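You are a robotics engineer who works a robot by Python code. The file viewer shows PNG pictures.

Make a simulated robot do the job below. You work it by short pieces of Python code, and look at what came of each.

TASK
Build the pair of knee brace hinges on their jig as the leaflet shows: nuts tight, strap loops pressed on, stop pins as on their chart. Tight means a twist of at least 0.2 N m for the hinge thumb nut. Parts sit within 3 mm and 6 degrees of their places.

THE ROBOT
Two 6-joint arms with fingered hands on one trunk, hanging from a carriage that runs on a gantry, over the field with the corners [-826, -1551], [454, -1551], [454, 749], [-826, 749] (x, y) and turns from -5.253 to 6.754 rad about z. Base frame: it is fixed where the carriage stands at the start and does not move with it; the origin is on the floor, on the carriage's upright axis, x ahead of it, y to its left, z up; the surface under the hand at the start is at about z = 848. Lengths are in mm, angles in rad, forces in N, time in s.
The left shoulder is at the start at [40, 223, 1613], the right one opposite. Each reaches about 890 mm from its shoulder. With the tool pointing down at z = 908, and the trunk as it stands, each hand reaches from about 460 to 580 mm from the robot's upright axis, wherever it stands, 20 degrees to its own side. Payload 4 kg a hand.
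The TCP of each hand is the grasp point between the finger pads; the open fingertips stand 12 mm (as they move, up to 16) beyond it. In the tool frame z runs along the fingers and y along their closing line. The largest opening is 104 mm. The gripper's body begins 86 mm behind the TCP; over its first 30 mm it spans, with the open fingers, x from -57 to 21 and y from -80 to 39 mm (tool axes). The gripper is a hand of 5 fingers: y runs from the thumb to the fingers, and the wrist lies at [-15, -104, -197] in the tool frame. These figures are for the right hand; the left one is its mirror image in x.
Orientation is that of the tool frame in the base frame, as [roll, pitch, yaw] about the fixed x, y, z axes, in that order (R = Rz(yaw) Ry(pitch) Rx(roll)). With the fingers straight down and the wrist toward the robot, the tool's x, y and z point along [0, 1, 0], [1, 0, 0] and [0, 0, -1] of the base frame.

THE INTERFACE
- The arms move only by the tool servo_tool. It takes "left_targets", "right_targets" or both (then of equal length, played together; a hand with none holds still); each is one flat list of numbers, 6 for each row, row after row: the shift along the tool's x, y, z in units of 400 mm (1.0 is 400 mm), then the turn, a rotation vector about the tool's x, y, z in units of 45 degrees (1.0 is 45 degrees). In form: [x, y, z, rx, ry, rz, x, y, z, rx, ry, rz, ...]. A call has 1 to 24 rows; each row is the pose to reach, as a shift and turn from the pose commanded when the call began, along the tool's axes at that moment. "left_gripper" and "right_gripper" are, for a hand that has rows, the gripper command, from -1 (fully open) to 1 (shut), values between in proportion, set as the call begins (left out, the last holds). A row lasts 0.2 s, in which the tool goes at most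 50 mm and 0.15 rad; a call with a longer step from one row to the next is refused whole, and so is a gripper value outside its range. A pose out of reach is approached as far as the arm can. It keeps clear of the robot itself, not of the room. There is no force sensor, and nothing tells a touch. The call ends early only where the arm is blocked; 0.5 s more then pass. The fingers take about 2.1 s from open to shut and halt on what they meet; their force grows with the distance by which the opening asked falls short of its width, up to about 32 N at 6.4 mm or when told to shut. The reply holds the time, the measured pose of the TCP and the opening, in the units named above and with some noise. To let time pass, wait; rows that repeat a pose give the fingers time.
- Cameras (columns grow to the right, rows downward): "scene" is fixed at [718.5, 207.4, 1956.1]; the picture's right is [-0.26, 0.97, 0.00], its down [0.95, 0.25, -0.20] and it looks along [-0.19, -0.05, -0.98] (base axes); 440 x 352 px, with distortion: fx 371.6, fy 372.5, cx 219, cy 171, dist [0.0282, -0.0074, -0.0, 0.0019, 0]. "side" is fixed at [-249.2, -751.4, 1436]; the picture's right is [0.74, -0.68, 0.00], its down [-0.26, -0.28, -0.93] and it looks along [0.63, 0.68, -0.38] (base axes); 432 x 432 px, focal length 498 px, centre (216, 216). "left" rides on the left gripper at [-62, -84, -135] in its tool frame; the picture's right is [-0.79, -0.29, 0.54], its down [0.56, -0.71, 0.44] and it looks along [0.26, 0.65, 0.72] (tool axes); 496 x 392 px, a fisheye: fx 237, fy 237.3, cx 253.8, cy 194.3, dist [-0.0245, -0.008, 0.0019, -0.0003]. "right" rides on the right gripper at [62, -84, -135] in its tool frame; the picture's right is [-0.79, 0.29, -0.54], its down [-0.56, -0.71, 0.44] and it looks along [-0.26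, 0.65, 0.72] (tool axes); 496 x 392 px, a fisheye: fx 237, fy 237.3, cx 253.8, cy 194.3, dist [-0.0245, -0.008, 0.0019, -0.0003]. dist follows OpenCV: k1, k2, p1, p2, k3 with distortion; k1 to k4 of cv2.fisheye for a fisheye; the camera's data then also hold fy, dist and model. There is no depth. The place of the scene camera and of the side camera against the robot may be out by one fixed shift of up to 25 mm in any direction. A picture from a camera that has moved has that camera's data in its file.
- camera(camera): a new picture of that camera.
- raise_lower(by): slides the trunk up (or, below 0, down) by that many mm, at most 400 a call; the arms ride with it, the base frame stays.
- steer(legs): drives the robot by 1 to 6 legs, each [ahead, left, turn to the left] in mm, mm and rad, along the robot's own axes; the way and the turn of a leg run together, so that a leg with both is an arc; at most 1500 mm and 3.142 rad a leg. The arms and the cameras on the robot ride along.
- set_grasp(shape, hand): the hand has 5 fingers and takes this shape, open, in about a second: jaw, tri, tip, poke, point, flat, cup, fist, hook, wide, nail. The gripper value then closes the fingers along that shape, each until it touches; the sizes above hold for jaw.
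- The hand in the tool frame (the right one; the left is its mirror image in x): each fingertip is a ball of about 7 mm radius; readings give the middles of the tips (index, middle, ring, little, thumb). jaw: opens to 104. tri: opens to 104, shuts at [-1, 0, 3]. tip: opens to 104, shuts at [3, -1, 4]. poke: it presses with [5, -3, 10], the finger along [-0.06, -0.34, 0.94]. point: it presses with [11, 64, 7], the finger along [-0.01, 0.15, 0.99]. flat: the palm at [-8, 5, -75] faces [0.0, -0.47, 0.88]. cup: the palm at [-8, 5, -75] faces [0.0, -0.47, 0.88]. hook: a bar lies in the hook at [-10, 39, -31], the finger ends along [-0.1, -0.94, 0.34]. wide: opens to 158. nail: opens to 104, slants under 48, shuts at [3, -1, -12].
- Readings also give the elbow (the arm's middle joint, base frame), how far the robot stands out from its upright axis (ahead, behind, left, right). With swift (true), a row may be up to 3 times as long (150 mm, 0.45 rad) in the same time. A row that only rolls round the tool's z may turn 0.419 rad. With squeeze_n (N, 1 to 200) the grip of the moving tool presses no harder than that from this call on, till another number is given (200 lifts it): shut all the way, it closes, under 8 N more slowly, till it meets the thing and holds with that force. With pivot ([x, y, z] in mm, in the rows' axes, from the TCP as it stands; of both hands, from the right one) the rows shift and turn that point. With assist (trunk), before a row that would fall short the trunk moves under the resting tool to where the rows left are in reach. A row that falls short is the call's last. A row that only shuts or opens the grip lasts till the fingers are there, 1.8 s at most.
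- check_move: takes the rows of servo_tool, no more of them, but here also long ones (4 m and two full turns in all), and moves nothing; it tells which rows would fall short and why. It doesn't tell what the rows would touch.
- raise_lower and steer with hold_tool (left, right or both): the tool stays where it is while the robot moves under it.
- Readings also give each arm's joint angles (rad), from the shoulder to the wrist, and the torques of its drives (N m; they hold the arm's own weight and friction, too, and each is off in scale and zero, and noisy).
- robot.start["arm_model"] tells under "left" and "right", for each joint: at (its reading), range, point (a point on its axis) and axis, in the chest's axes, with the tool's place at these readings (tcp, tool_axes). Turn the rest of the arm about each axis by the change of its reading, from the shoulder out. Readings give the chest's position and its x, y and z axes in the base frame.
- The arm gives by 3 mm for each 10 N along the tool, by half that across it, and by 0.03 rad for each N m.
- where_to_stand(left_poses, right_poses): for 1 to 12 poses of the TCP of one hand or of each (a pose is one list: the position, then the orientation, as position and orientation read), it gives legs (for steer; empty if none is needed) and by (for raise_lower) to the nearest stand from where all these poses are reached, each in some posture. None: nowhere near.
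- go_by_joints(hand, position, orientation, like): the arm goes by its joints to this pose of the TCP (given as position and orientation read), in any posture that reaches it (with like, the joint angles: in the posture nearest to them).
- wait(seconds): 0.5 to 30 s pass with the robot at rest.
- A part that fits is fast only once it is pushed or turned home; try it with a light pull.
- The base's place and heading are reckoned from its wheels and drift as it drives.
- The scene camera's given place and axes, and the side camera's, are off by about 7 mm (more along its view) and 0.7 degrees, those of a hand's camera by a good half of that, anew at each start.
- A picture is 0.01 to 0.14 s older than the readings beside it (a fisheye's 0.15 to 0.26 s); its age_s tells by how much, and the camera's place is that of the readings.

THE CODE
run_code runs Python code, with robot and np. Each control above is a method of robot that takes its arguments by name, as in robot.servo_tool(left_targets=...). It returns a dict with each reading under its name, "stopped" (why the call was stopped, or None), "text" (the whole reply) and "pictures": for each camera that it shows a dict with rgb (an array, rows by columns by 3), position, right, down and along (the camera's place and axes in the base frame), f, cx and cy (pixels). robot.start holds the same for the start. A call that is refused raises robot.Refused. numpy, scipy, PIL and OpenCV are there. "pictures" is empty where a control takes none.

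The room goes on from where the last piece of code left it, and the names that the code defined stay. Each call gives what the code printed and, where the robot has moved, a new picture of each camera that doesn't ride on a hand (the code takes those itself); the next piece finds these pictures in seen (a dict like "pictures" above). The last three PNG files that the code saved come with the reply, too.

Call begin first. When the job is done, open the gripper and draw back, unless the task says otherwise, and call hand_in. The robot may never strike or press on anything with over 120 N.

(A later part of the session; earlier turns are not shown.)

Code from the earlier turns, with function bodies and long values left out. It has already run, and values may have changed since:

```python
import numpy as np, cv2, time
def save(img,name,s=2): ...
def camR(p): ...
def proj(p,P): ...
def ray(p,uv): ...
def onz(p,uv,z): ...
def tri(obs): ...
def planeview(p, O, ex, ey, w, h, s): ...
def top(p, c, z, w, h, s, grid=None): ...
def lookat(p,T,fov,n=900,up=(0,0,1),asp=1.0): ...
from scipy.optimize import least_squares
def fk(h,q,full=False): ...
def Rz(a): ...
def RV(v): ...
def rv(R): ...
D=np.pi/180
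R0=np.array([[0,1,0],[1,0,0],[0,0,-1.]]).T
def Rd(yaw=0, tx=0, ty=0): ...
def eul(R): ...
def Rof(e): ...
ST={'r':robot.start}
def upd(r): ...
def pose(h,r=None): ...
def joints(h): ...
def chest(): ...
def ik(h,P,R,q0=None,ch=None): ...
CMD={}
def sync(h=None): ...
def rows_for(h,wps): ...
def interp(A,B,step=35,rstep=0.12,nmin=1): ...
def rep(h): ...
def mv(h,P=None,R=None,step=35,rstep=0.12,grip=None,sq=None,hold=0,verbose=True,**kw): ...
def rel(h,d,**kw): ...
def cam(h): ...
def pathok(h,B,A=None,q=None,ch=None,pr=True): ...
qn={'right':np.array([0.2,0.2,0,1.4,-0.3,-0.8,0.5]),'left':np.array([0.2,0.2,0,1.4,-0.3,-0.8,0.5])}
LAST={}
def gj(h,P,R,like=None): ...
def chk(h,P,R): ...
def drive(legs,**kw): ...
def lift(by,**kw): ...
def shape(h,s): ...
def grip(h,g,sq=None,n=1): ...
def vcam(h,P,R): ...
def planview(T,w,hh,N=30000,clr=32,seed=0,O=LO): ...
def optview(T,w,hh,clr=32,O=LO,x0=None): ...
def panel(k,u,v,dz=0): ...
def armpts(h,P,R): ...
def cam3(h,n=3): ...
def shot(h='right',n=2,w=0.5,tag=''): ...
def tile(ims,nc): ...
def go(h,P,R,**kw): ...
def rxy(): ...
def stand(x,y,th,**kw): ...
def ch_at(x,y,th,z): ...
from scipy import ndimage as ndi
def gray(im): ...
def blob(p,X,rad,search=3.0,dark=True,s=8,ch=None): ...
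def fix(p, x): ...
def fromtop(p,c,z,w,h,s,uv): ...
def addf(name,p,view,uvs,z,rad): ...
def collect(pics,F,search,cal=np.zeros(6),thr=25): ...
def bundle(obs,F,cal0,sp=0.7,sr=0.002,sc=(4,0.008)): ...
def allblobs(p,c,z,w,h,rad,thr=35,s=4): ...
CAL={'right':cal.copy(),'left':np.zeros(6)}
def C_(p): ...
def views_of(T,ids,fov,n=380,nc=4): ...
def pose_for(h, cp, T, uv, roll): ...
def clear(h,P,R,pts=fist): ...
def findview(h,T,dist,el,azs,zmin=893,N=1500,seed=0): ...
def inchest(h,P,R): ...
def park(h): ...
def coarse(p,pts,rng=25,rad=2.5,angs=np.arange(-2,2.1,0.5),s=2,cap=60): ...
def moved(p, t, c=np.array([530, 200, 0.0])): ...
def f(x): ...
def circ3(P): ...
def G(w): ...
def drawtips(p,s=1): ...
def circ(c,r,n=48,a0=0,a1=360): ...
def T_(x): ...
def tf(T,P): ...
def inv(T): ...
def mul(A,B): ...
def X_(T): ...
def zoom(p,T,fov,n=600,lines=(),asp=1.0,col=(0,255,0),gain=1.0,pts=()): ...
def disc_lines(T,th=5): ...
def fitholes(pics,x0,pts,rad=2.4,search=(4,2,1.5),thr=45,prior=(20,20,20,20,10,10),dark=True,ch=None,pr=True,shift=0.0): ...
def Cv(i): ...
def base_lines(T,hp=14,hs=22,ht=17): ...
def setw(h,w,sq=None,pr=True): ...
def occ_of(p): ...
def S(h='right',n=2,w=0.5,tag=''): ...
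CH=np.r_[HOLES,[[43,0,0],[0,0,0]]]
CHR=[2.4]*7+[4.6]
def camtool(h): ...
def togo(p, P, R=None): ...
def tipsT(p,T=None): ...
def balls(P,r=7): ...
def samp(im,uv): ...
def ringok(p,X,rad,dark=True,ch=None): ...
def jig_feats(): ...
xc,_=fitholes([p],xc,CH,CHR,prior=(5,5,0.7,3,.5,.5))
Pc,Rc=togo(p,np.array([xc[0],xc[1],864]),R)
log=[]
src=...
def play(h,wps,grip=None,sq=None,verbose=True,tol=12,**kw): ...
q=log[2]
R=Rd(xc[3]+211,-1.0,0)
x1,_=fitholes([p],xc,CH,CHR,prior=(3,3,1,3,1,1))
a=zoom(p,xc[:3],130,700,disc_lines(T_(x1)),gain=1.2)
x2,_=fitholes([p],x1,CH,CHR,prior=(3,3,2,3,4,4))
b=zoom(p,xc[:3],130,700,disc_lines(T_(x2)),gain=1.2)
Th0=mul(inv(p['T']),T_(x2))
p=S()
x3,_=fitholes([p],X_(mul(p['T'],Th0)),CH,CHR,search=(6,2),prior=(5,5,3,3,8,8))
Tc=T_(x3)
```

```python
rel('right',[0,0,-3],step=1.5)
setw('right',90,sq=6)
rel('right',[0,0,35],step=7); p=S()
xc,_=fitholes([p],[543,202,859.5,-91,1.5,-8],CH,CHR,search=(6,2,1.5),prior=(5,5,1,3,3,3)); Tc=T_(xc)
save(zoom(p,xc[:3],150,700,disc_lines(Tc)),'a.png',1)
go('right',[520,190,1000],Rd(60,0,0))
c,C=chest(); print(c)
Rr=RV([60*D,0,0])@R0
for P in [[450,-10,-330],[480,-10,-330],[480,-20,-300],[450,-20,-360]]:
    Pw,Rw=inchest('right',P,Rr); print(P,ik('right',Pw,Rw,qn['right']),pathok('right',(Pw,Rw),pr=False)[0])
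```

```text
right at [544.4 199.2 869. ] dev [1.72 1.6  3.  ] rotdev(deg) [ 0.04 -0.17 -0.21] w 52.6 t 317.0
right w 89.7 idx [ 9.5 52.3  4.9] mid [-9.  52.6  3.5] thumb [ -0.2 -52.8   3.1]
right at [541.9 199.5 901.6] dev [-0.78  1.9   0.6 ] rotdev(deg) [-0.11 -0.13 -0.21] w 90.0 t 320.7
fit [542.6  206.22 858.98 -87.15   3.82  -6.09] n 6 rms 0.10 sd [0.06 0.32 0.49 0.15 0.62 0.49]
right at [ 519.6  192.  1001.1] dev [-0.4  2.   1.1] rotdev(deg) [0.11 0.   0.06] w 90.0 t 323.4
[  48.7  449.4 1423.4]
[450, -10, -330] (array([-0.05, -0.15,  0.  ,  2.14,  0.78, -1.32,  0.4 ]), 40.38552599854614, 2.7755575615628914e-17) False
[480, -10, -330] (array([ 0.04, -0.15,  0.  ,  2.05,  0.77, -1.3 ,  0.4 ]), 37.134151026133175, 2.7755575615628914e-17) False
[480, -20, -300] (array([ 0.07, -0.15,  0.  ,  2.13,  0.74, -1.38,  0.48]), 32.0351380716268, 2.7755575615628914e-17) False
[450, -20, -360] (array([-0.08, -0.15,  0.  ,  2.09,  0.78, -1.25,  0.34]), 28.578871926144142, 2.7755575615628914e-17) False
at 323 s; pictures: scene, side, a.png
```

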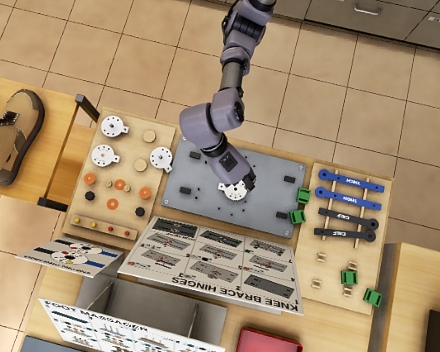

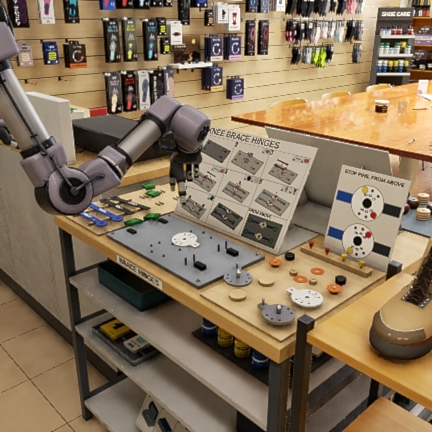

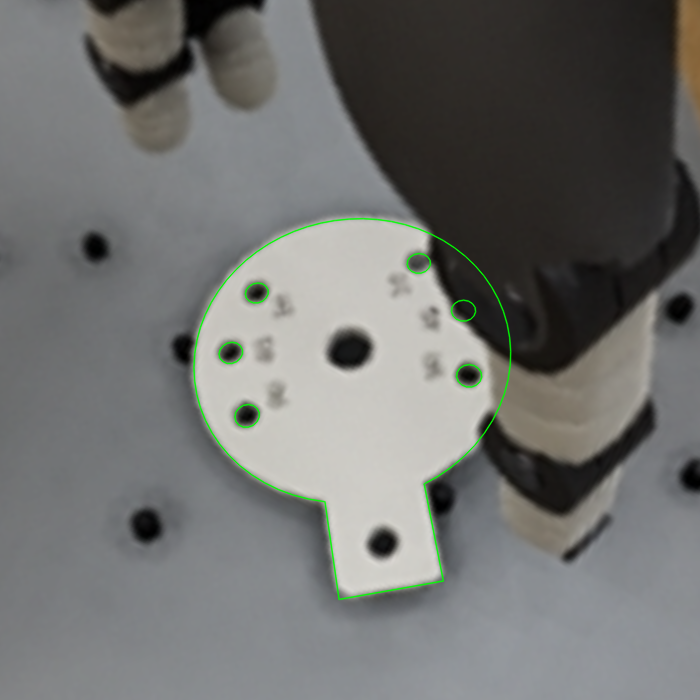

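```python
go('right',[500,170,1030],Rd(0,-10,0),verbose=False)
lift(185); stand(-200,200,0)
go('right',*inchest('right',[520,-280,-270],Rd(0,-55,-22)))
print(joints('right'),ST['r']['right_elbow'],ST['r']['left_elbow'])
stand(-200,100,-0.75)
print(pose('right')[0],ST['r']['right_elbow'],ST['r']['left_elbow'],pose('left')[0])
p=S(); save(p['rgb'],'a.png'); print(proj(p,[-249,-751,1436]))
```

```text
lift None [48.8, 449.2, 1607.8]
drive None [-198.6, 198.9, 0.003] [-196.6, 200.8, 1606.0]
path right err 15.4 margin 0.00 jump 0.55 [-0.17 -0.15  0.    1.98 -1.14 -0.29  0.74]
Traceback (most recent call last):
  File "code48", line 4, in <module>
    go('right',*inchest('right',[520,-280,-270],Rd(0,-55,-22)))
    ~~^^^^^^^^^^^^^^^^^^^^^^^^^^^^^^^^^^^^^^^^^^^^^^^^^^^^^^^^^
RuntimeError: path not ok
at 331 s; pictures: scene, side
```

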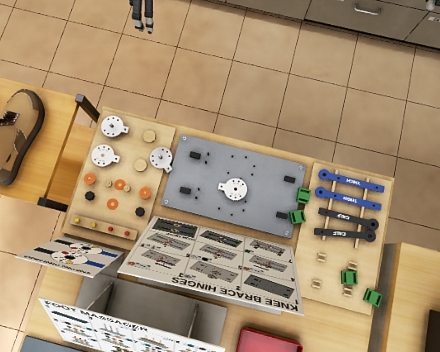

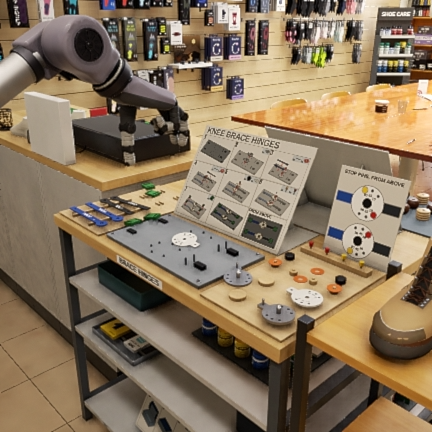

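```python
Rs=RV([-22*D,0,0])@Rd(0,-25,0)
go('right',*inchest('right',[540,-360,-255],Rs))
print(joints('right'),ST['r']['right_elbow'],ST['r']['left_elbow'])
stand(-200,200,-0.75)
print(pose('right')[0],ST['r']['right_elbow'],ST['r']['left_elbow'],pose('left')[0])
p=S(); save(p['rgb'],'a.png'); print(proj(p,[-249,-751,1436]))
```

```text
right at [ 343.8 -157.5 1349.9] dev [-1.01 -0.43 -1.08] rotdev(deg) [ 0.35  0.09 -0.2 ] w 90.0 t 332.6
[ 0.15  0.21  0.    2.17 -0.06 -1.24 -0.15] [-73.6, -91.2, 1281.3] [-354.8, 639.6, 1425.9]
drive None [-193.6, 200.3, -0.74] [-199.2, 199.5, 1608.6]
[ -45.8 -430.5 1350. ] [-310.5, -96.4, 1278.6] [-16.7, 629.7, 1424.2] [ 249.3  240.3 1216.2]
[389.2  323.94]
at 336 s; pictures: scene, side, a.png
```

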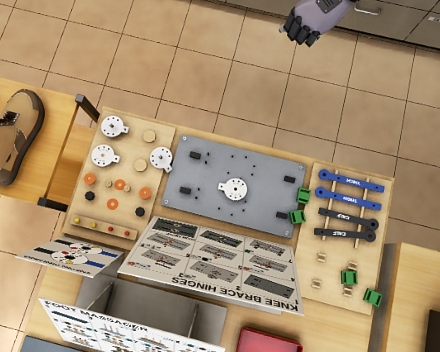

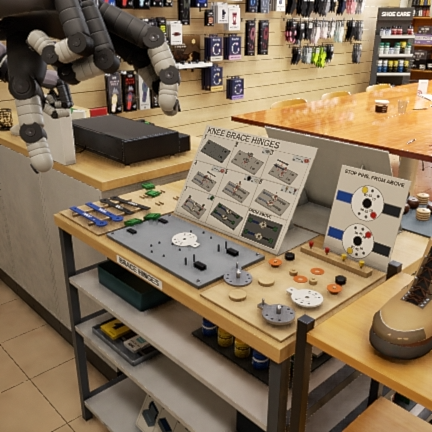

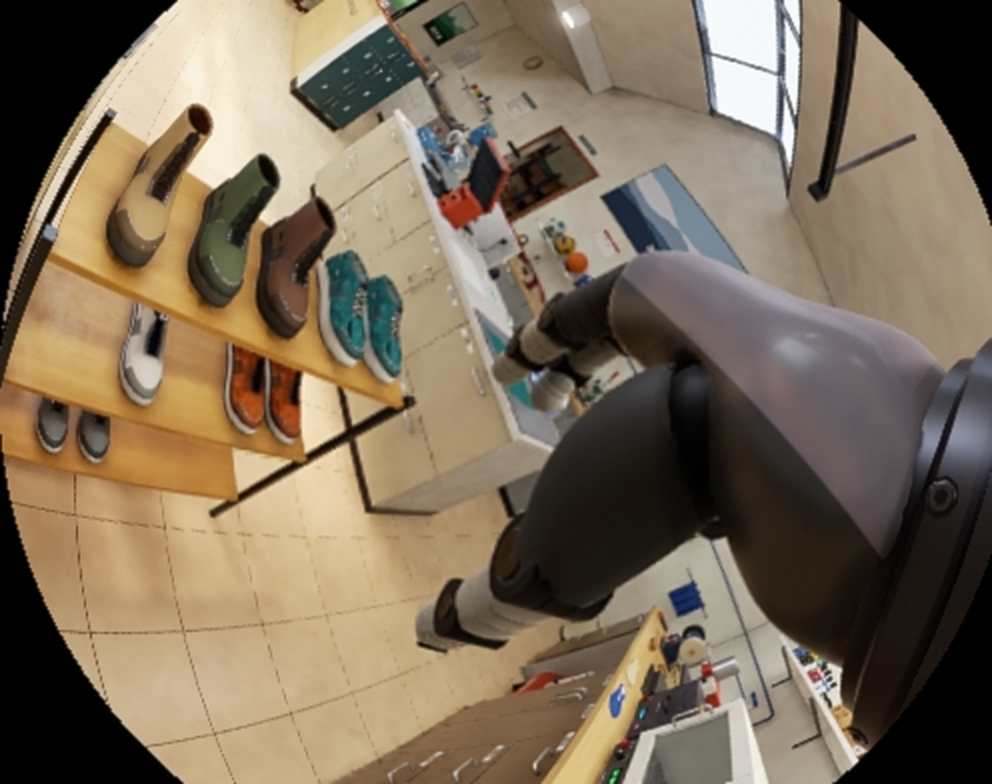

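```python
a=rxy(); P=pose('right')[0]; tgt=np.array([-249.2,-751.4,1436])+210*np.array([0.6273,0.6816,-0.3766])
stand(a[0]+tgt[0]-P[0],a[1]+tgt[1]-P[1],a[2]); rel('right',[0,0,12])
SV=[]
def sideshot(name):
    r=upd(robot.wait(seconds=0.5)); p=robot.camera(camera='side')['pictures']['side']; T=pose('right'); tips=np.array(r['right_fingertips'])
    im=planeview(p,tf(T,[0,0,-12]),T[1][:,1],T[1][:,2],110,75,6.5); SV.append((name,p,T,tips,im)); im=im.copy()
    cv2.putText(im,name,(5,20),0,0.7,(255,255,0),2); return im
ims=[]
for s,ws in [('tri',[68,34,10]),('nail',[44,20])]:
    shape('right',s)
    for w in ws: setw('right',w,sq=200); ims.append(sideshot('%s %d'%(s,w)))
shape('right','tip'); setw('right',12); ims.append(sideshot('tip 12'))
save(tile(ims,2),'a.png',1)
```

```text
drive None [-269.3, 28.0, -0.747] [-269.4, 24.5, 1607.8]
right at [-120.9 -607.2 1361.5] dev [-0.4  0.5 -0.6] rotdev(deg) [-0.19 -0.04  0.06] w 90.0 t 338.0
right tri 96.3 [[10.4, 57.9, 2.8], [-10.1, 58.5, 4.0], [-26.2, -6.7, -55.0], [-42.2, -10.5, -61.9], [0.2, -60.1, 1.7]]
right w 66.4 idx [ 8.8 41.2  4.9] mid [-9.8 40.8  4. ] thumb [  0.2 -41.7   3.1]
right w 33.2 idx [ 8.3 23.8  3.2] mid [-10.4  23.6   4.1] thumb [ -0.2 -25.    2.8]
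right w 11.1 idx [ 6.4 12.1  4.5] mid [-9.6 11.8  4.1] thumb [  0.3 -12.5   2.6]
right nail 101.3 [[10.2, 56.3, 3.6], [-9.9, -4.1, -46.6], [-26.2, -7.1, -54.9], [-42.5, -9.9, -62.2], [0.7, -58.1, 1.8]]
right w 42.6 idx [  9.   28.7 -12.3] mid [-10.6  -4.7 -47. ] thumb [  0.5 -29.5 -12.7]
right w 20.0 idx [  6.8  16.2 -12.5] mid [-10.6  -4.7 -47. ] thumb [  1.1 -17.7 -12.8]
right tip 93.0 [[10.8, 57.1, 2.5], [-10.6, -4.7, -47.0], [-25.9, -6.9, -55.0], [-42.5, -9.9, -62.2], [-0.8, -57.4, 1.5]]
right w 10.8 idx [ 6.6 12.9  3.6] mid [-10.2  -2.1 -47.1] thumb [  0.  -13.2   2.3]
at 357 s; pictures: scene, side, a.png
```

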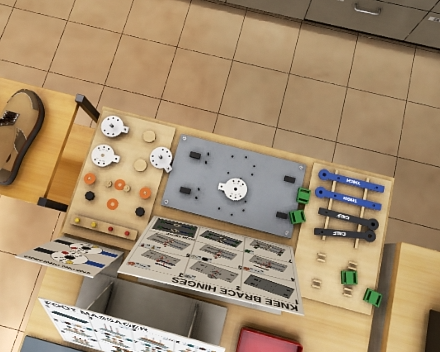

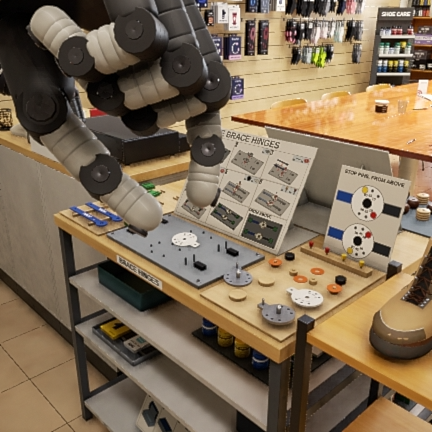

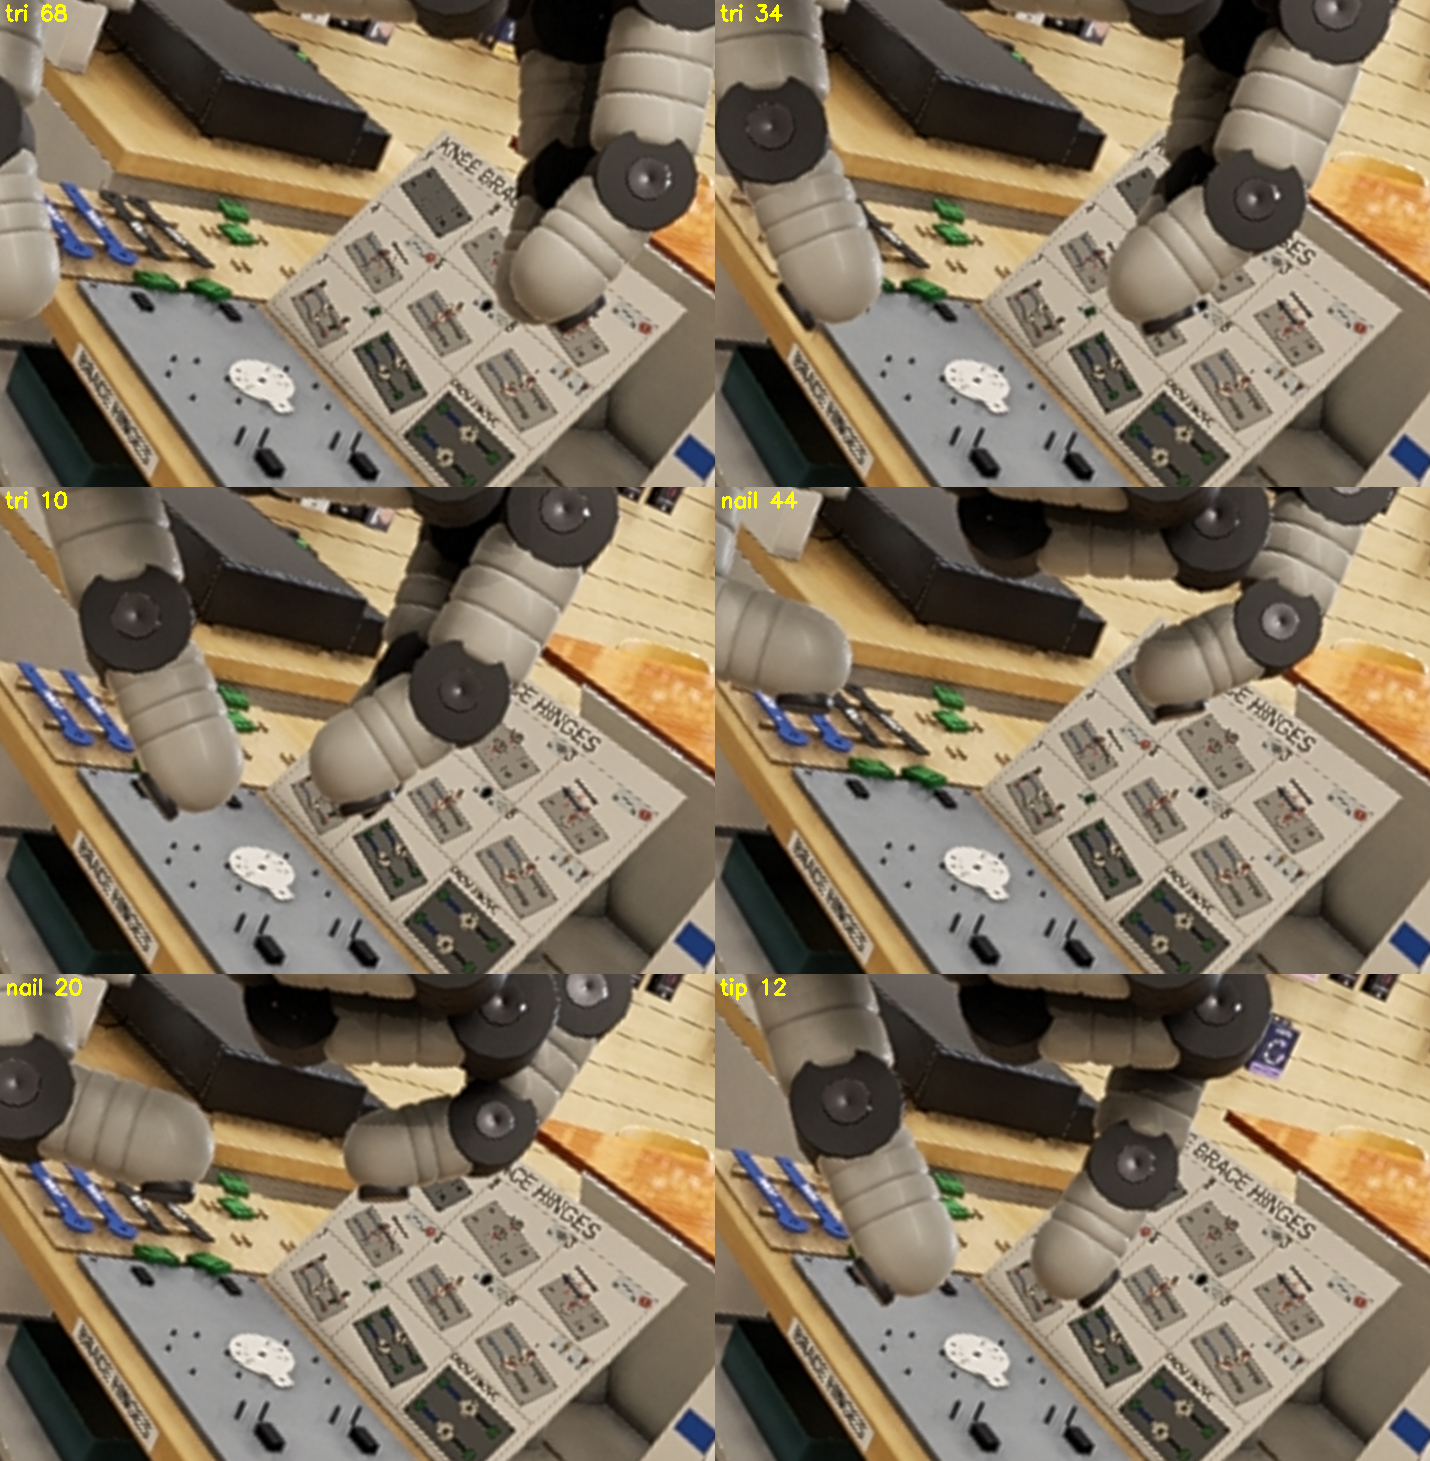

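```python
ims=[]
setw('right',68); ims.append(sideshot('tip 68'))
setw('right',34); ims.append(sideshot('tip 34'))
shape('right','nail'); 
for w in [34,10]: setw('right',w); ims.append(sideshot('nail %d'%w))
save(tile(ims,2),'a.png',1)
setw('right',26)
P,R=CMD['right']; R2=R@RV([0,-55*D,0]); print(R2[:,2],R2[:,2]@np.array([0.6273,0.6816,-0.3766]))
ok,q=pathok('right',(P,R2))
if ok:
    mv('right',P,R2); robot.wait(seconds=0.5); p=robot.camera(camera='side')['pictures']['side']; T=pose('right')
    save(planeview(p,tf(T,[0,-8,-4]),T[1][:,1],T[1][:,0],110,70,9),'b.png',1); mv('right',P,R)
```

```text
right w 67.3 idx [ 8.6 39.8  4.7] mid [-10.2  -2.1 -47.1] thumb [ -0.7 -41.5   3.5]
right w 32.1 idx [ 7.6 23.   3.4] mid [-10.3  -3.5 -47.5] thumb [  0.4 -24.7   2.8]
right nail 94.3 [[11.5, 57.0, 2.5], [-10.3, -3.5, -47.5], [-26.1, -7.4, -55.0], [-41.8, -8.6, -61.2], [-1.0, -58.8, 1.9]]
right w 33.4 idx [  8.2  22.1 -11.6] mid [-10.3  -3.5 -47.5] thumb [  0.3 -24.5 -12.7]
right w 10.4 idx [  7.4  10.7 -12.4] mid [-10.1  -4.7 -46.1] thumb [ -0.2 -13.8 -13.2]
right w 26.0 idx [  8.5  18.7 -12.5] mid [-10.1  -4.7 -46.1] thumb [ -0.8 -20.8 -13.4]
[-0.47 -0.86 -0.18] -0.8165842122077189
path right err 2.7 margin 0.00 jump 0.26 [ 0.08 -0.12  0.    1.71 -1.57 -0.72  0.2 ]
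at 370 s; pictures: scene, side, a.png
```

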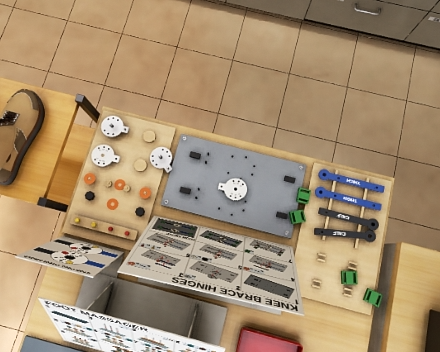

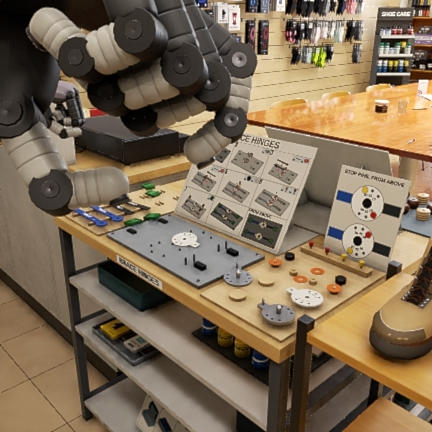

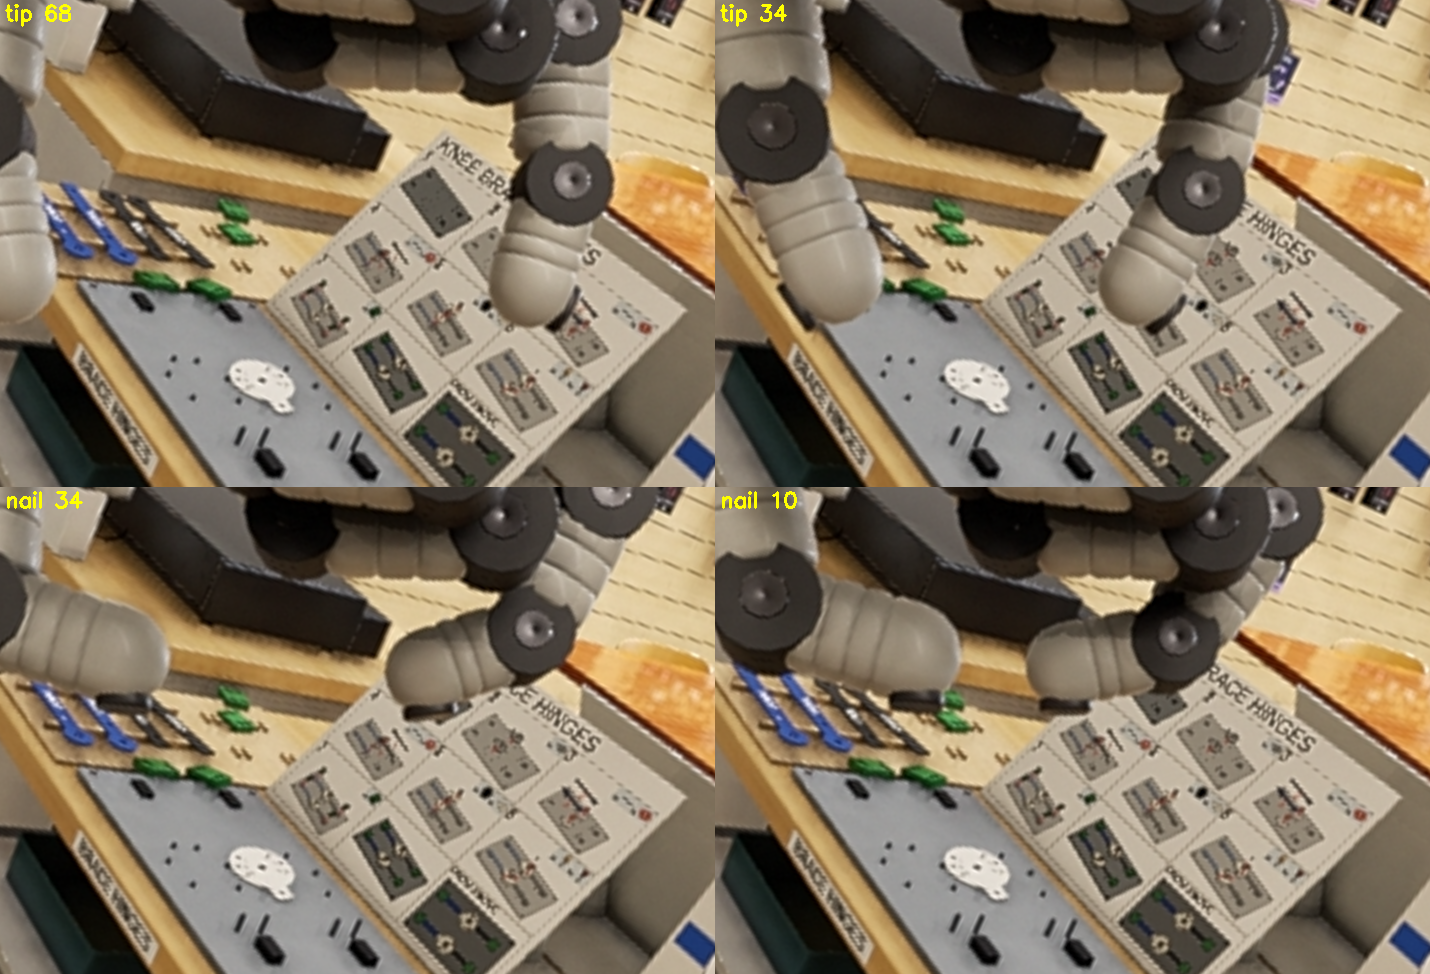

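```python
shape('right','tip'); setw('right',86)
a=rxy(); stand(-150,250,a[2]); stand(-150,300,0)
go('right',*inchest('right',[470,-270,-400],Rd(0,0,0)))
lift(-185); stand(50,450,0)
src=r'''
def edgeobs(p,P,N,rng,ch,sign=1,thr=4,step=0.125,sm=0.35,incheck=None):
    # for model points P with outward normals N: where the channel ch falls most steeply outward (sign=1: brighter inside)
    t=np.arange(-rng-1,rng+1.001,step); Q=P[:,None]+t[None,:,None]*N[:,None]; uv=proj(p,Q)
    g=p['rgb'].astype(np.float32)@np.array(ch,np.float32); sh=uv.shape[:2]
    v=cv2.remap(g,uv[...,0].astype(np.float32),uv[...,1].astype(np.float32),cv2.INTER_CUBIC)
    d=-ndi.gaussian_filter1d(v,sm/step,axis=1,order=1)/step
    d=np.abs(d) if sign==0 else d*sign
    k0=int(1/step); dd=d[:,k0:-k0]; j=dd.argmax(1)+k0; i=np.arange(len(P))
    a,b,c=d[i,j-1],d[i,j],d[i,j+1]; off=0.5*(a-c)/np.minimum(a-2*b+c,-1e-6); tt=t[j]+np.clip(off,-1,1)*step
    X=P+tt[:,None]*N; u=proj(p,X); ok=(b>thr)&(b>=a)&(b>=c)&(u[:,0]>4)&(u[:,0]<491)&(u[:,1]>4)&(u[:,1]<387)&(np.hypot(u[:,0]-254,u[:,1]-194)<243)
    if 'occ' in p: ok&=p['occ'][np.clip(u[:,1],0,391).astype(int),np.clip(u[:,0],0,495).astype(int)]==0
    if incheck is not None: ok&=incheck(samp(p['rgb'],proj(p,X-1.6*N)),samp(p['rgb'],proj(p,X+1.6*N)))
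    return u,ok
def edgefit(pics,model,x0,prior,ch,sign=1,rngs=(4,2,1.2),thr=4,incheck=None,pr=True,sig=0.3):
    # model(x,p) -> points, outward normals, tangents
    x=np.array(x0,float); x0=x.copy(); prior=np.array(prior,float)
    for rng in rngs:
        ob=[]
        for p in pics:
            P,N,Tn,vis=model(x,p); u,ok=edgeobs(p,P,N,rng,ch,sign,thr,incheck=incheck); ok&=vis
            tg=proj(p,P+0.3*Tn)-proj(p,P-0.3*Tn); tg/=np.linalg.norm(tg,axis=1,keepdims=True)+1e-9
            ob.append((p,u,ok,np.stack([tg[:,1],-tg[:,0]],1)))
        def f(y): return np.concatenate([(((proj(p,model(y,p)[0])-u)*n).sum(1))[ok]/sig for p,u,ok,n in ob]+[(y-x0)/prior])
        s=least_squares(f,x,loss='cauchy',x_scale=np.minimum(prior,1)); x=s.x
    n=sum(o[2].sum() for o in ob); r=s.fun[:n]*sig
    if pr: print('edge',x,'n',n,'med %.2f inl %.2f'%(np.median(np.abs(r)),(np.abs(r)<0.5).mean()),'sd',np.sqrt(np.diag(np.linalg.pinv(s.jac.T@s.jac))))
    return x,ob
def seg(a,b,n,side=1):
    a=np.array(a,float); b=np.array(b,float); t=(b-a)/np.linalg.norm(b-a); P=a+(b-a)*np.linspace(0,1,n)[:,None]
    return P,np.tile(np.cross(t,[0,0,1.])*side,(n,1)),np.tile(t,(n,1))
def arc(c,r,a0,a1,n,side=1):
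    a=np.linspace(a0,a1,n)*D; N=np.stack([np.cos(a),np.sin(a),0*a],1)
    return np.array(c,float)+r*N,N*side,np.stack([-np.sin(a),np.cos(a),0*a],1)
def cat(*L): return [np.concatenate([l[i] for l in L]) for i in range(3)]
def placed(T,G,p,silh=None):
    P=tf(T,G[0]); N=G[1]@T[1].T; v=P-p['position']; v/=np.linalg.norm(v,axis=1,keepdims=True)
    vis=np.ones(len(P),bool) if silh is None else (v*N).sum(1)>silh
    return P,N,G[2]@T[1].T,vis
'''
open('/workdir/lib14.py','w').write(src); exec(src)
def jigmodel(x,p):
    a,b=x[4]/2,x[5]/2; G=cat(seg([a,-b+20,0],[a,b-90,0],50),seg([-a,b-20,0],[-a,-b+20,0],50),seg([-a+110,-b,0],[a-10,-b,0],15),seg([-a+10,-b,0],[-a+50,-b,0],8))
    return placed(T_([x[0],x[1],x[2],x[3],x[6],x[7]]),G,p,0.02)
for hh,ids,dy in [('right',range(9,22),0),('left',range(23,36),-1.3)]:
    xj,ob=edgefit([Cv(i) for i in ids],jigmodel,[529.5,202+dy,849,0,226,396,0,0],[5,5,5,1,5,0.01,1,1],[-1,0,1],1,rngs=(5,2,1.2))
```

```text
right tip 97.5 [[10.7, 55.3, 4.0], [-10.1, -4.7, -46.1], [-26.1, -7.4, -55.0], [-42.2, -10.1, -61.9], [-0.1, -57.7, 1.7]]
right w 85.0 idx [ 9.8 48.3  3.4] mid [-10.9  -4.1 -47.1] thumb [  0.  -51.1   2.5]
drive None [-150.2, 251.2, -0.746] [-150.5, 251.2, 1606.6]
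drive None [-150.2, 299.7, -0.005] [-151.1, 300.5, 1607.9]
right at [ 317.    30.3 1207.5] dev [-1.47  0.59 -0.43] rotdev(deg) [ 0.29  0.03 -0.01] w 85.0 t 379.3
lift None [-150.4, 300.6, 1422.7]
drive None [54.7, 442.7, -0.004] [54.0, 446.4, 1423.1]
edge [529.46 198.54 850.49   0.02 229.64 396.     0.21   0.32] n 713 med 0.34 inl 0.70 sd [0.08 0.34 0.16 0.02 0.17 0.01 0.05 0.07]
edge [529.07 195.26 847.96  -0.02 231.73 396.    -0.17  -0.46] n 898 med 0.30 inl 0.76 sd [0.07 0.16 0.14 0.02 0.16 0.01 0.04 0.06]
at 384 s; pictures: scene, side
```

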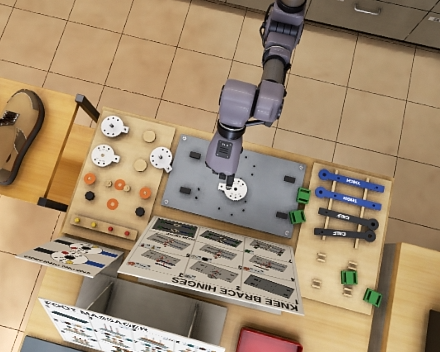

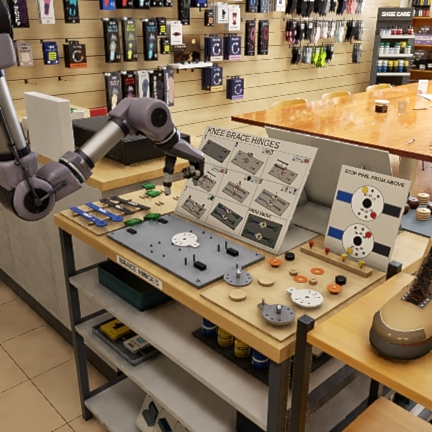

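```python
src=r'''
def jac(h,q=None):
    q=joints(h) if q is None else q; c,C=chest(); P0,R_0=fk(h,q); J=[]
    for i in [0,1,3,4,5,6]:
        d=np.array(q,float); d[i]+=1e-4; P1,R1=fk(h,d); J.append(np.r_[C@(P1-P0)/1e-4/1000,C@rv(R1@R_0.T)/1e-4])
    return np.array(J)   # 6 joints x (v,w)
def tq(h): return np.array(ST['r'][h+'_joint torques'])[[0,1,3,4,5,6]]
TSD=np.array([0.3,0.3,0.2,0.07,0.06,0.06])
def force(h,t0):
    # force of the world on the hand (N), from the change of the torques
    J=jac(h); A=np.r_[J[:,:3]/TSD[:,None],np.diag([1/3.,1/3.,1/30.])]; b=np.r_[-(tq(h)-t0)/TSD,0,0,0]
    return np.linalg.lstsq(A,b,rcond=None)[0]
def touch(h,dist,step=0.7,fmax=2.0,pr=True,d=(0,0,-1),t0=None,cb=None):
    d=np.array(d,float); hist=[tq(h)]; out=[]; n=int(round(dist/step))
    for i in range(n):
        mv(h,CMD[h][0]+d*step,verbose=False)
        base=t0 if t0 is not None else np.mean(hist[:max(1,min(3,len(hist)-1))],0)
        F=force(h,base); hist.append(tq(h)); f=-F@d; out.append('%.1f:%.1f'%(CMD[h][0][2],f))
        if cb: cb()
        if f>fmax: break
    if pr: print('touch',' '.join(out),'F',F,'read',pose(h)[0])
    return f>fmax
'''
open('/workdir/lib15.py','w').write(src); exec(src)
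go('right',[543,206,925],Rd(118,0,0)); p=S()
Xn,b=coarse(p,tf(T_(xc),CH[:7]),rng=14,cap=120); print(b)
xc,_=fitholes([p],[xc[0]+b[1],xc[1]+b[2],859,xc[3]+b[3],3.8,-6.1],CH,CHR,prior=(5,5,0.7,2,1,1)); Tc=T_(xc)
def pinch_pose(A,B,z,w,h='right',shape='tip'):
    # A thumb ball, B index ball (world xy); returns TCP pose, fingers down
    sg=1 if h=='right' else -1; d=np.array(B[:2])-A[:2]; xi=sg*(6.3+w*0.04); L=np.linalg.norm(d)
    yaw=np.arctan2(d[1],d[0])/D-np.arcsin(xi/L)/D; R=Rd(yaw); m=(np.array(A[:2])+B[:2])/2
    P=np.r_[m,z]-R@np.array([xi/2,-0.6,0]); return P,R
def cover_grip(p,xc):
    a1=(xc[3]+43)*D; a2=(xc[3]+43+166)*D
    P,R=pinch_pose(xc[:2]+41.5*np.array([np.cos(a1),np.sin(a1)]),xc[:2]+40.8*np.array([np.cos(a2),np.sin(a2)]),862,68); return togo(p,P,R)
Pc,Rc=cover_grip(p,xc); print(Pc)
go('right',[Pc[0],Pc[1],880],Rc); p=S(); xc,_=fitholes([p],xc,CH,CHR,prior=(5,5,0.7,2,1,1)); Tc=T_(xc)
Pc,Rc=cover_grip(p,xc); print(Pc)
save(zoom(p,xc[:3],150,800,disc_lines(Tc)+balls(tipsT(p)[[0,4]]-[0,0,18])),'a.png',1)
```

```text
path right err 0.0 margin 0.01 jump 0.17 [ 0.53  0.1   0.    1.18  0.7  -2.   -1.92]
Traceback (most recent call last):
  File "code53", line 26, in <module>
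    go('right',[543,206,925],Rd(118,0,0)); p=S()
    ~~^^^^^^^^^^^^^^^^^^^^^^^^^^^^^^^^^^^
RuntimeError: path not ok
at 384 s; pictures: none, as the robot has not moved
```

```python
go('right',[543,206,925],Rd(80,0,0),verbose=False); go('right',[543,206,903],Rd(118,0,0)); p=S()
Xn,b=coarse(p,tf(T_(xc),CH[:7]),rng=14,cap=120); print(b)
xc,_=fitholes([p],[xc[0]+b[1],xc[1]+b[2],859,xc[3]+b[3],3.8,-6.1],CH,CHR,prior=(5,5,0.7,2,1,1)); Tc=T_(xc)
def pinch_pose(A,B,z,w,h='right',shape='tip'):
    # A thumb ball, B index ball (world xy); returns TCP pose, fingers down
    sg=1 if h=='right' else -1; d=np.array(B[:2])-A[:2]; xi=sg*(6.3+w*0.04); L=np.linalg.norm(d)
    yaw=np.arctan2(d[1],d[0])/D-np.arcsin(xi/L)/D; R=Rd(yaw); m=(np.array(A[:2])+B[:2])/2
    P=np.r_[m,z]-R@np.array([xi/2,-0.6,0]); return P,R
def cover_grip(p,xc):
    a1=(xc[3]+43)*D; a2=(xc[3]+43+166)*D
    P,R=pinch_pose(xc[:2]+41.5*np.array([np.cos(a1),np.sin(a1)]),xc[:2]+40.8*np.array([np.cos(a2),np.sin(a2)]),862,68); return togo(p,P,R)
Pc,Rc=cover_grip(p,xc); print(Pc)
go('right',[Pc[0],Pc[1],880],Rc); p=S(); xc,_=fitholes([p],xc,CH,CHR,prior=(5,5,0.7,2,1,1)); Tc=T_(xc)
Pc,Rc=cover_grip(p,xc); print(Pc)
save(zoom(p,xc[:3],150,800,disc_lines(Tc)+balls(tipsT(p)[[0,4]]-[0,0,18])),'a.png',1)
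```

```text
right at [543.1 206.5 904.6] dev [0.1 0.5 1.6] rotdev(deg) [ 0.24 -0.   -0.12] w 85.0 t 388.6
(np.float32(749.71594), np.float64(0.0), np.float64(1.5), np.float64(0.0))
fit [542.75 207.46 859.76 -87.2    4.31  -6.5 ] n 6 rms 0.07 sd [0.06 0.26 0.52 0.14 0.62 0.43]
[549.67 211.36 859.15]
right at [549.2 211.1 880.4] dev [-0.47 -0.26  0.4 ] rotdev(deg) [ 0.16  0.24 -0.28] w 85.0 t 389.7
fit [543.43 207.   859.31 -87.36   3.95  -6.58] n 7 rms 0.11 sd [0.05 0.18 0.31 0.11 0.44 0.32]
[550.05 211.5  861.65]
at 390 s; pictures: scene, side, a.png
```

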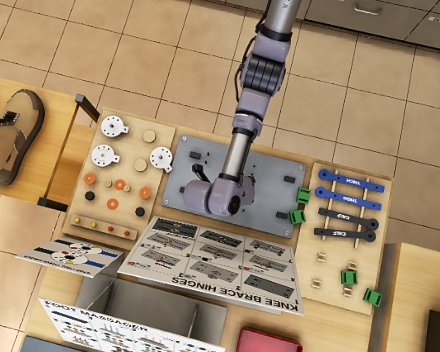

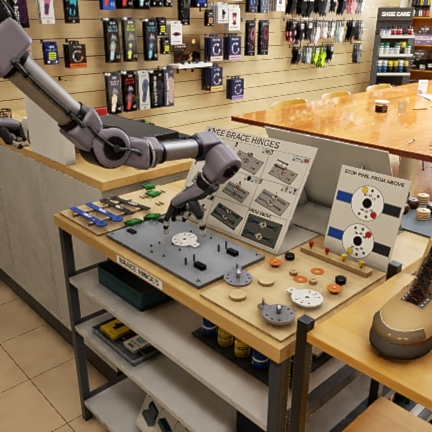

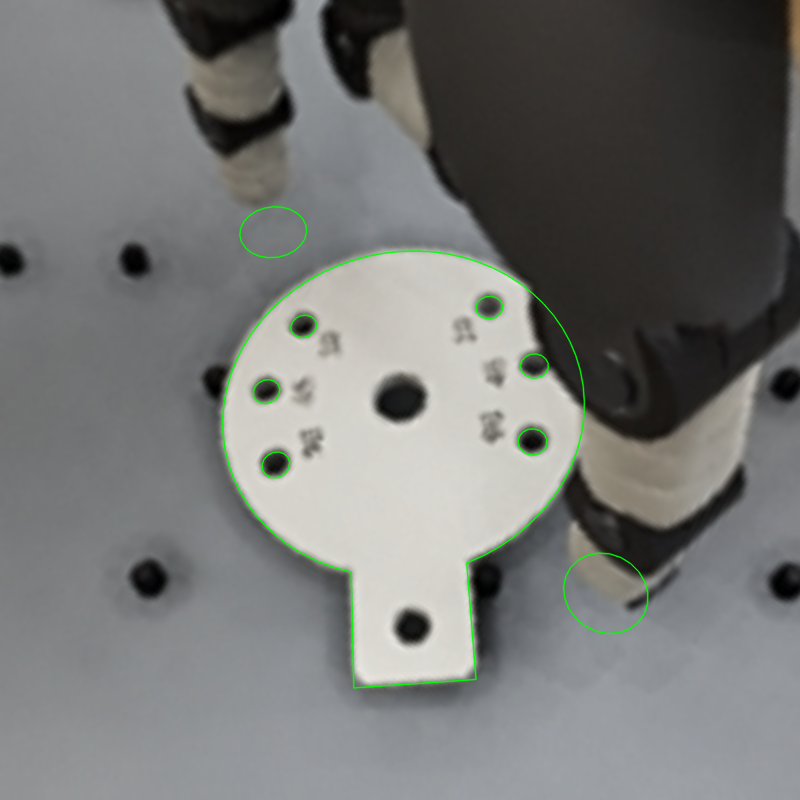

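```python
src=r'''
def S(h='right',n=2,w=0.5,tag=''):
    p=C_(shot(h,n,w,tag)); p['occ']=occ_of(p)
    vc=fix(vcam(h,np.zeros(3),np.eye(3)),CAL[h]); R=camR(p).T@camR(vc); P=p['position']-R@vc['position']
    P=0.65*P+0.35*p['tool'][0]; R=RV(0.4*rv(p['tool'][1]@R.T))@R
    p['T']=(P,R); p['position']=P+R@vc['position']; p['right'],p['down'],p['along']=camR(vc)@R.T
    return p
'''
open('/workdir/lib16.py','w').write(src); exec(src)
go('right',[Pc[0],Pc[1],867],Rc,step=6); setw('right',78)
rel('right',[0,0,-1],verbose=False); touch('right',6,0.7,2.0)
rel('right',[0,0,0.5]); t0=tq('right')
p=S(); x1,_=fitholes([p],xc,CH,CHR,prior=(3,3,0.7,3,1,1)); print(tf(inv(T_(x1)),tipsT(p)[[0,4]]))
a=zoom(p,xc[:3],130,700,disc_lines(T_(x1)))
setw('right',60,sq=5); p=S(); print(force('right',t0)); rep('right')
x2,_=fitholes([p],x1,CH,CHR,prior=(3,3,1,3,4,4)); b=zoom(p,xc[:3],130,700,disc_lines(T_(x2)))
print(tf(inv(T_(x2)),tipsT(p)[[0,4]]))
save(tile([a,b],2),'a.png',1)
```

```text
right at [550.9 212.8 867.3] dev [0.85 1.3  0.3 ] rotdev(deg) [ 0.22  0.14 -0.24] w 85.0 t 391.1
right w 77.9 idx [10.6 44.8  4. ] mid [ -9.5  -4.2 -46.9] thumb [  0.3 -46.2   3.6]
touch 865.3:0.5 864.6:-0.4 863.9:-0.7 863.2:0.7 862.5:-0.2 861.8:0.8 861.1:2.6 F [-0.29 -0.12  2.6 ] read [551.4 211.9 863.6]
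right at [551.4 211.9 863.6] dev [1.35 0.4  2.  ] rotdev(deg) [ 0.22  0.14 -0.24] w 76.4 t 396.0
fit [544.08 207.54 858.87 -87.98   4.64  -5.62] n 5 rms 0.12 sd [0.06 0.29 0.5  0.11 0.55 0.58]
[[-38.72 -23.75  -0.53]
 [ 34.81  30.85  -0.21]]
right w 64.2 idx [ 8.8 38.2  4.2] mid [-10.7  -3.9 -51.1] thumb [  0.  -39.9   2.7]
[-0.07  0.25  0.16]
right at [551.4 211.9 864.2] dev [1.35 0.4  2.6 ] rotdev(deg) [ 0.16  0.24 -0.24] w 64.1 t 398.2
fit [543.35 207.17 858.68 -87.76   5.66  -5.55] n 5 rms 0.13 sd [0.08 0.31 0.5  0.13 0.72 0.67]
[[-33.82 -18.67  -0.32]
 [ 29.31  28.1    2.21]]
at 398 s; pictures: scene, side, a.png
```

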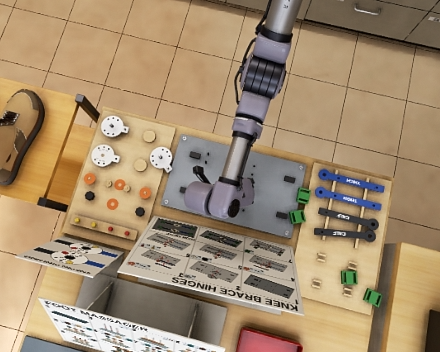

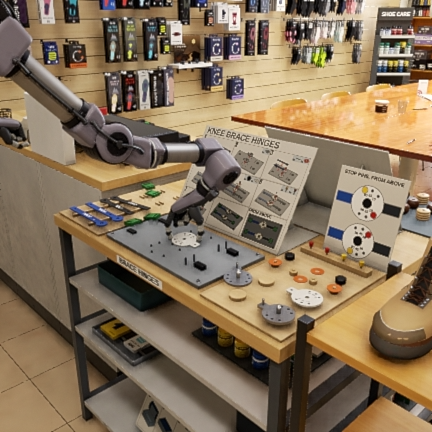

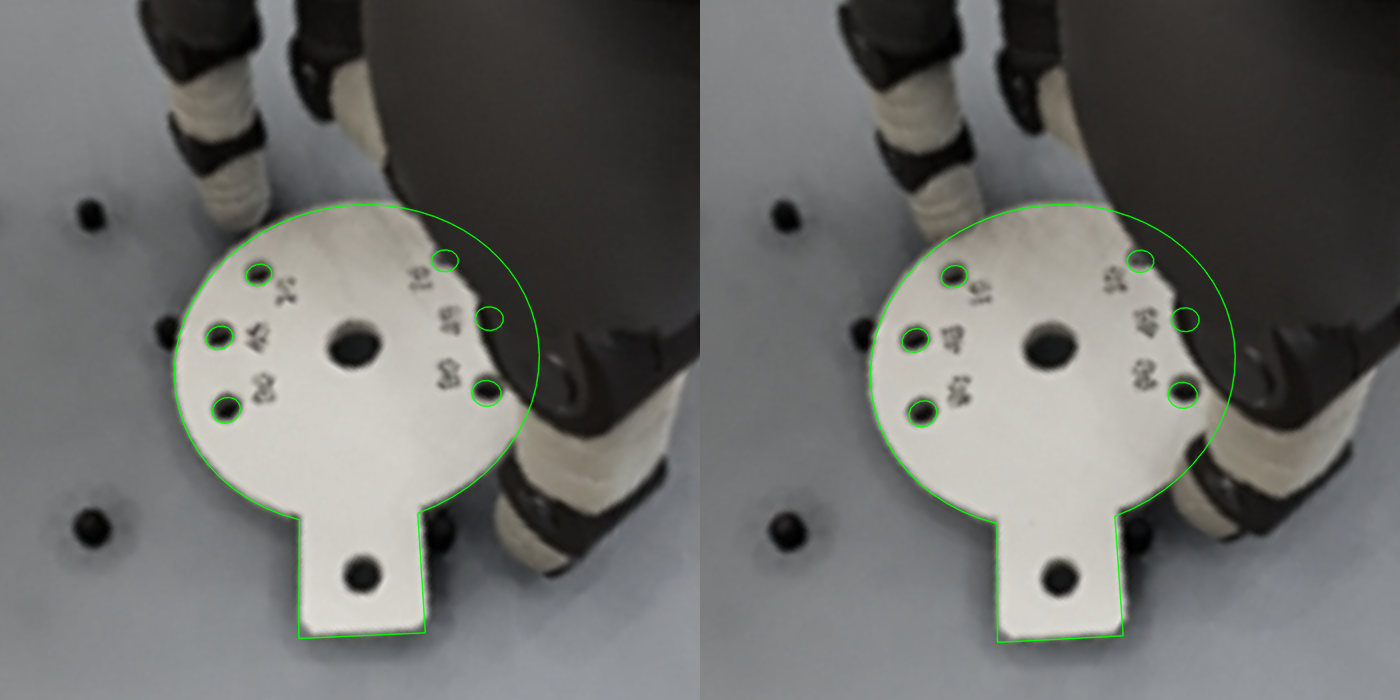

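```python
Th0=mul(inv(p['T']),T_(x2))
rel('right',[0,0,6],step=2); p=S(); print(p['tips'][[0,4]])
x3,_=fitholes([p],X_(mul(p['T'],Th0)),CH,CHR,search=(6,2),prior=(5,5,3,3,8,8)); Tc=T_(x3)
print(tf(inv(Tc),tipsT(p)[[0,4]]))
save(zoom(p,xc[:3],130,800,disc_lines(Tc)),'a.png',1)
```

```text
right at [550.7 212.9 868.4] dev [0.65 1.4  0.8 ] rotdev(deg) [ 0.08  0.05 -0.13] w 63.9 t 399.2
[[  9.   36.4   4.2]
 [  0.  -39.9   2.7]]
fit [543.68 207.64 862.39 -86.96   5.69  -6.46] n 5 rms 0.05 sd [0.07 0.29 0.52 0.11 0.57 0.58]
[[-32.7  -17.61  -0.2 ]
 [ 29.36  27.66   1.66]]
at 400 s; pictures: scene, side, a.png
```

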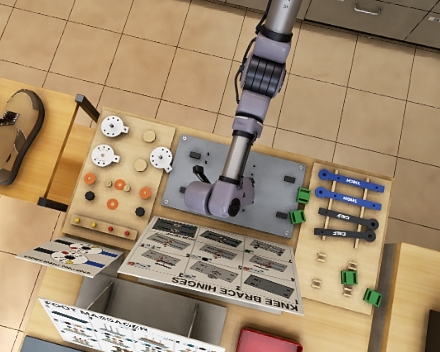

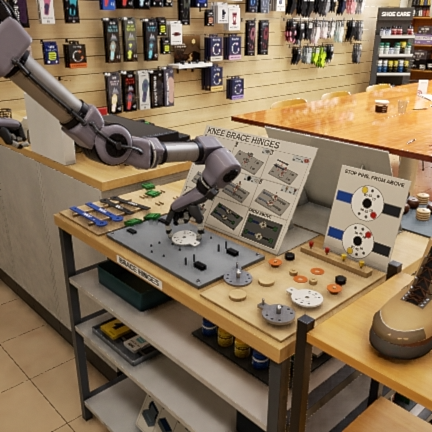

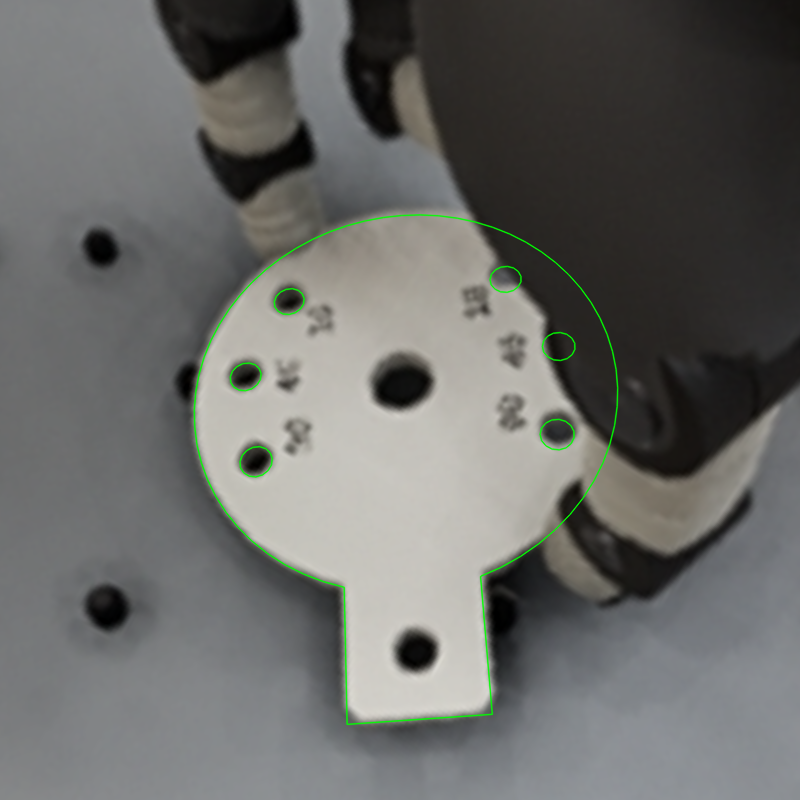

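```python
def inhand(p,Th,pts=CH,rads=CHR,prior=(4,4,2,4,8,8),**kw):
    x,ob=fitholes([p],X_(mul(p['T'],Th)),pts,rads,prior=prior,**kw); return mul(inv(p['T']),T_(x)),x
Th=mul(inv(p['T']),Tc)
rel('right',[0,0,10],step=3); p=S(); Th,x=inhand(p,Th); print(Th[0],p['tips'][[0,4]])
p=S(w=2); Th,x=inhand(p,Th); print(Th[0],p['tips'][[0,4]],ST['r']['right_width'])
save(zoom(p,x[:3],130,800,disc_lines(T_(x))),'a.png',1)
```

```text
right at [551.2 214.4 878.9] dev [1.15 2.9  1.3 ] rotdev(deg) [ 0.08  0.05 -0.13] w 63.9 t 400.8
fit [543.98 207.92 873.08 -86.61   7.    -4.95] n 5 rms 0.06 sd [0.07 0.29 0.51 0.12 0.64 0.61]
[ 9.41 -0.42  5.51] [[  9.   36.4   4.2]
 [  0.  -39.9   2.7]]
fit [543.99 207.87 873.36 -86.61   6.52  -5.13] n 5 rms 0.08 sd [0.06 0.29 0.52 0.11 0.56 0.6 ]
[ 9.52 -0.53  5.24] [[  9.   36.4   4.2]
 [  0.  -39.9   2.7]] 63.9
at 403 s; pictures: scene, side, a.png
```

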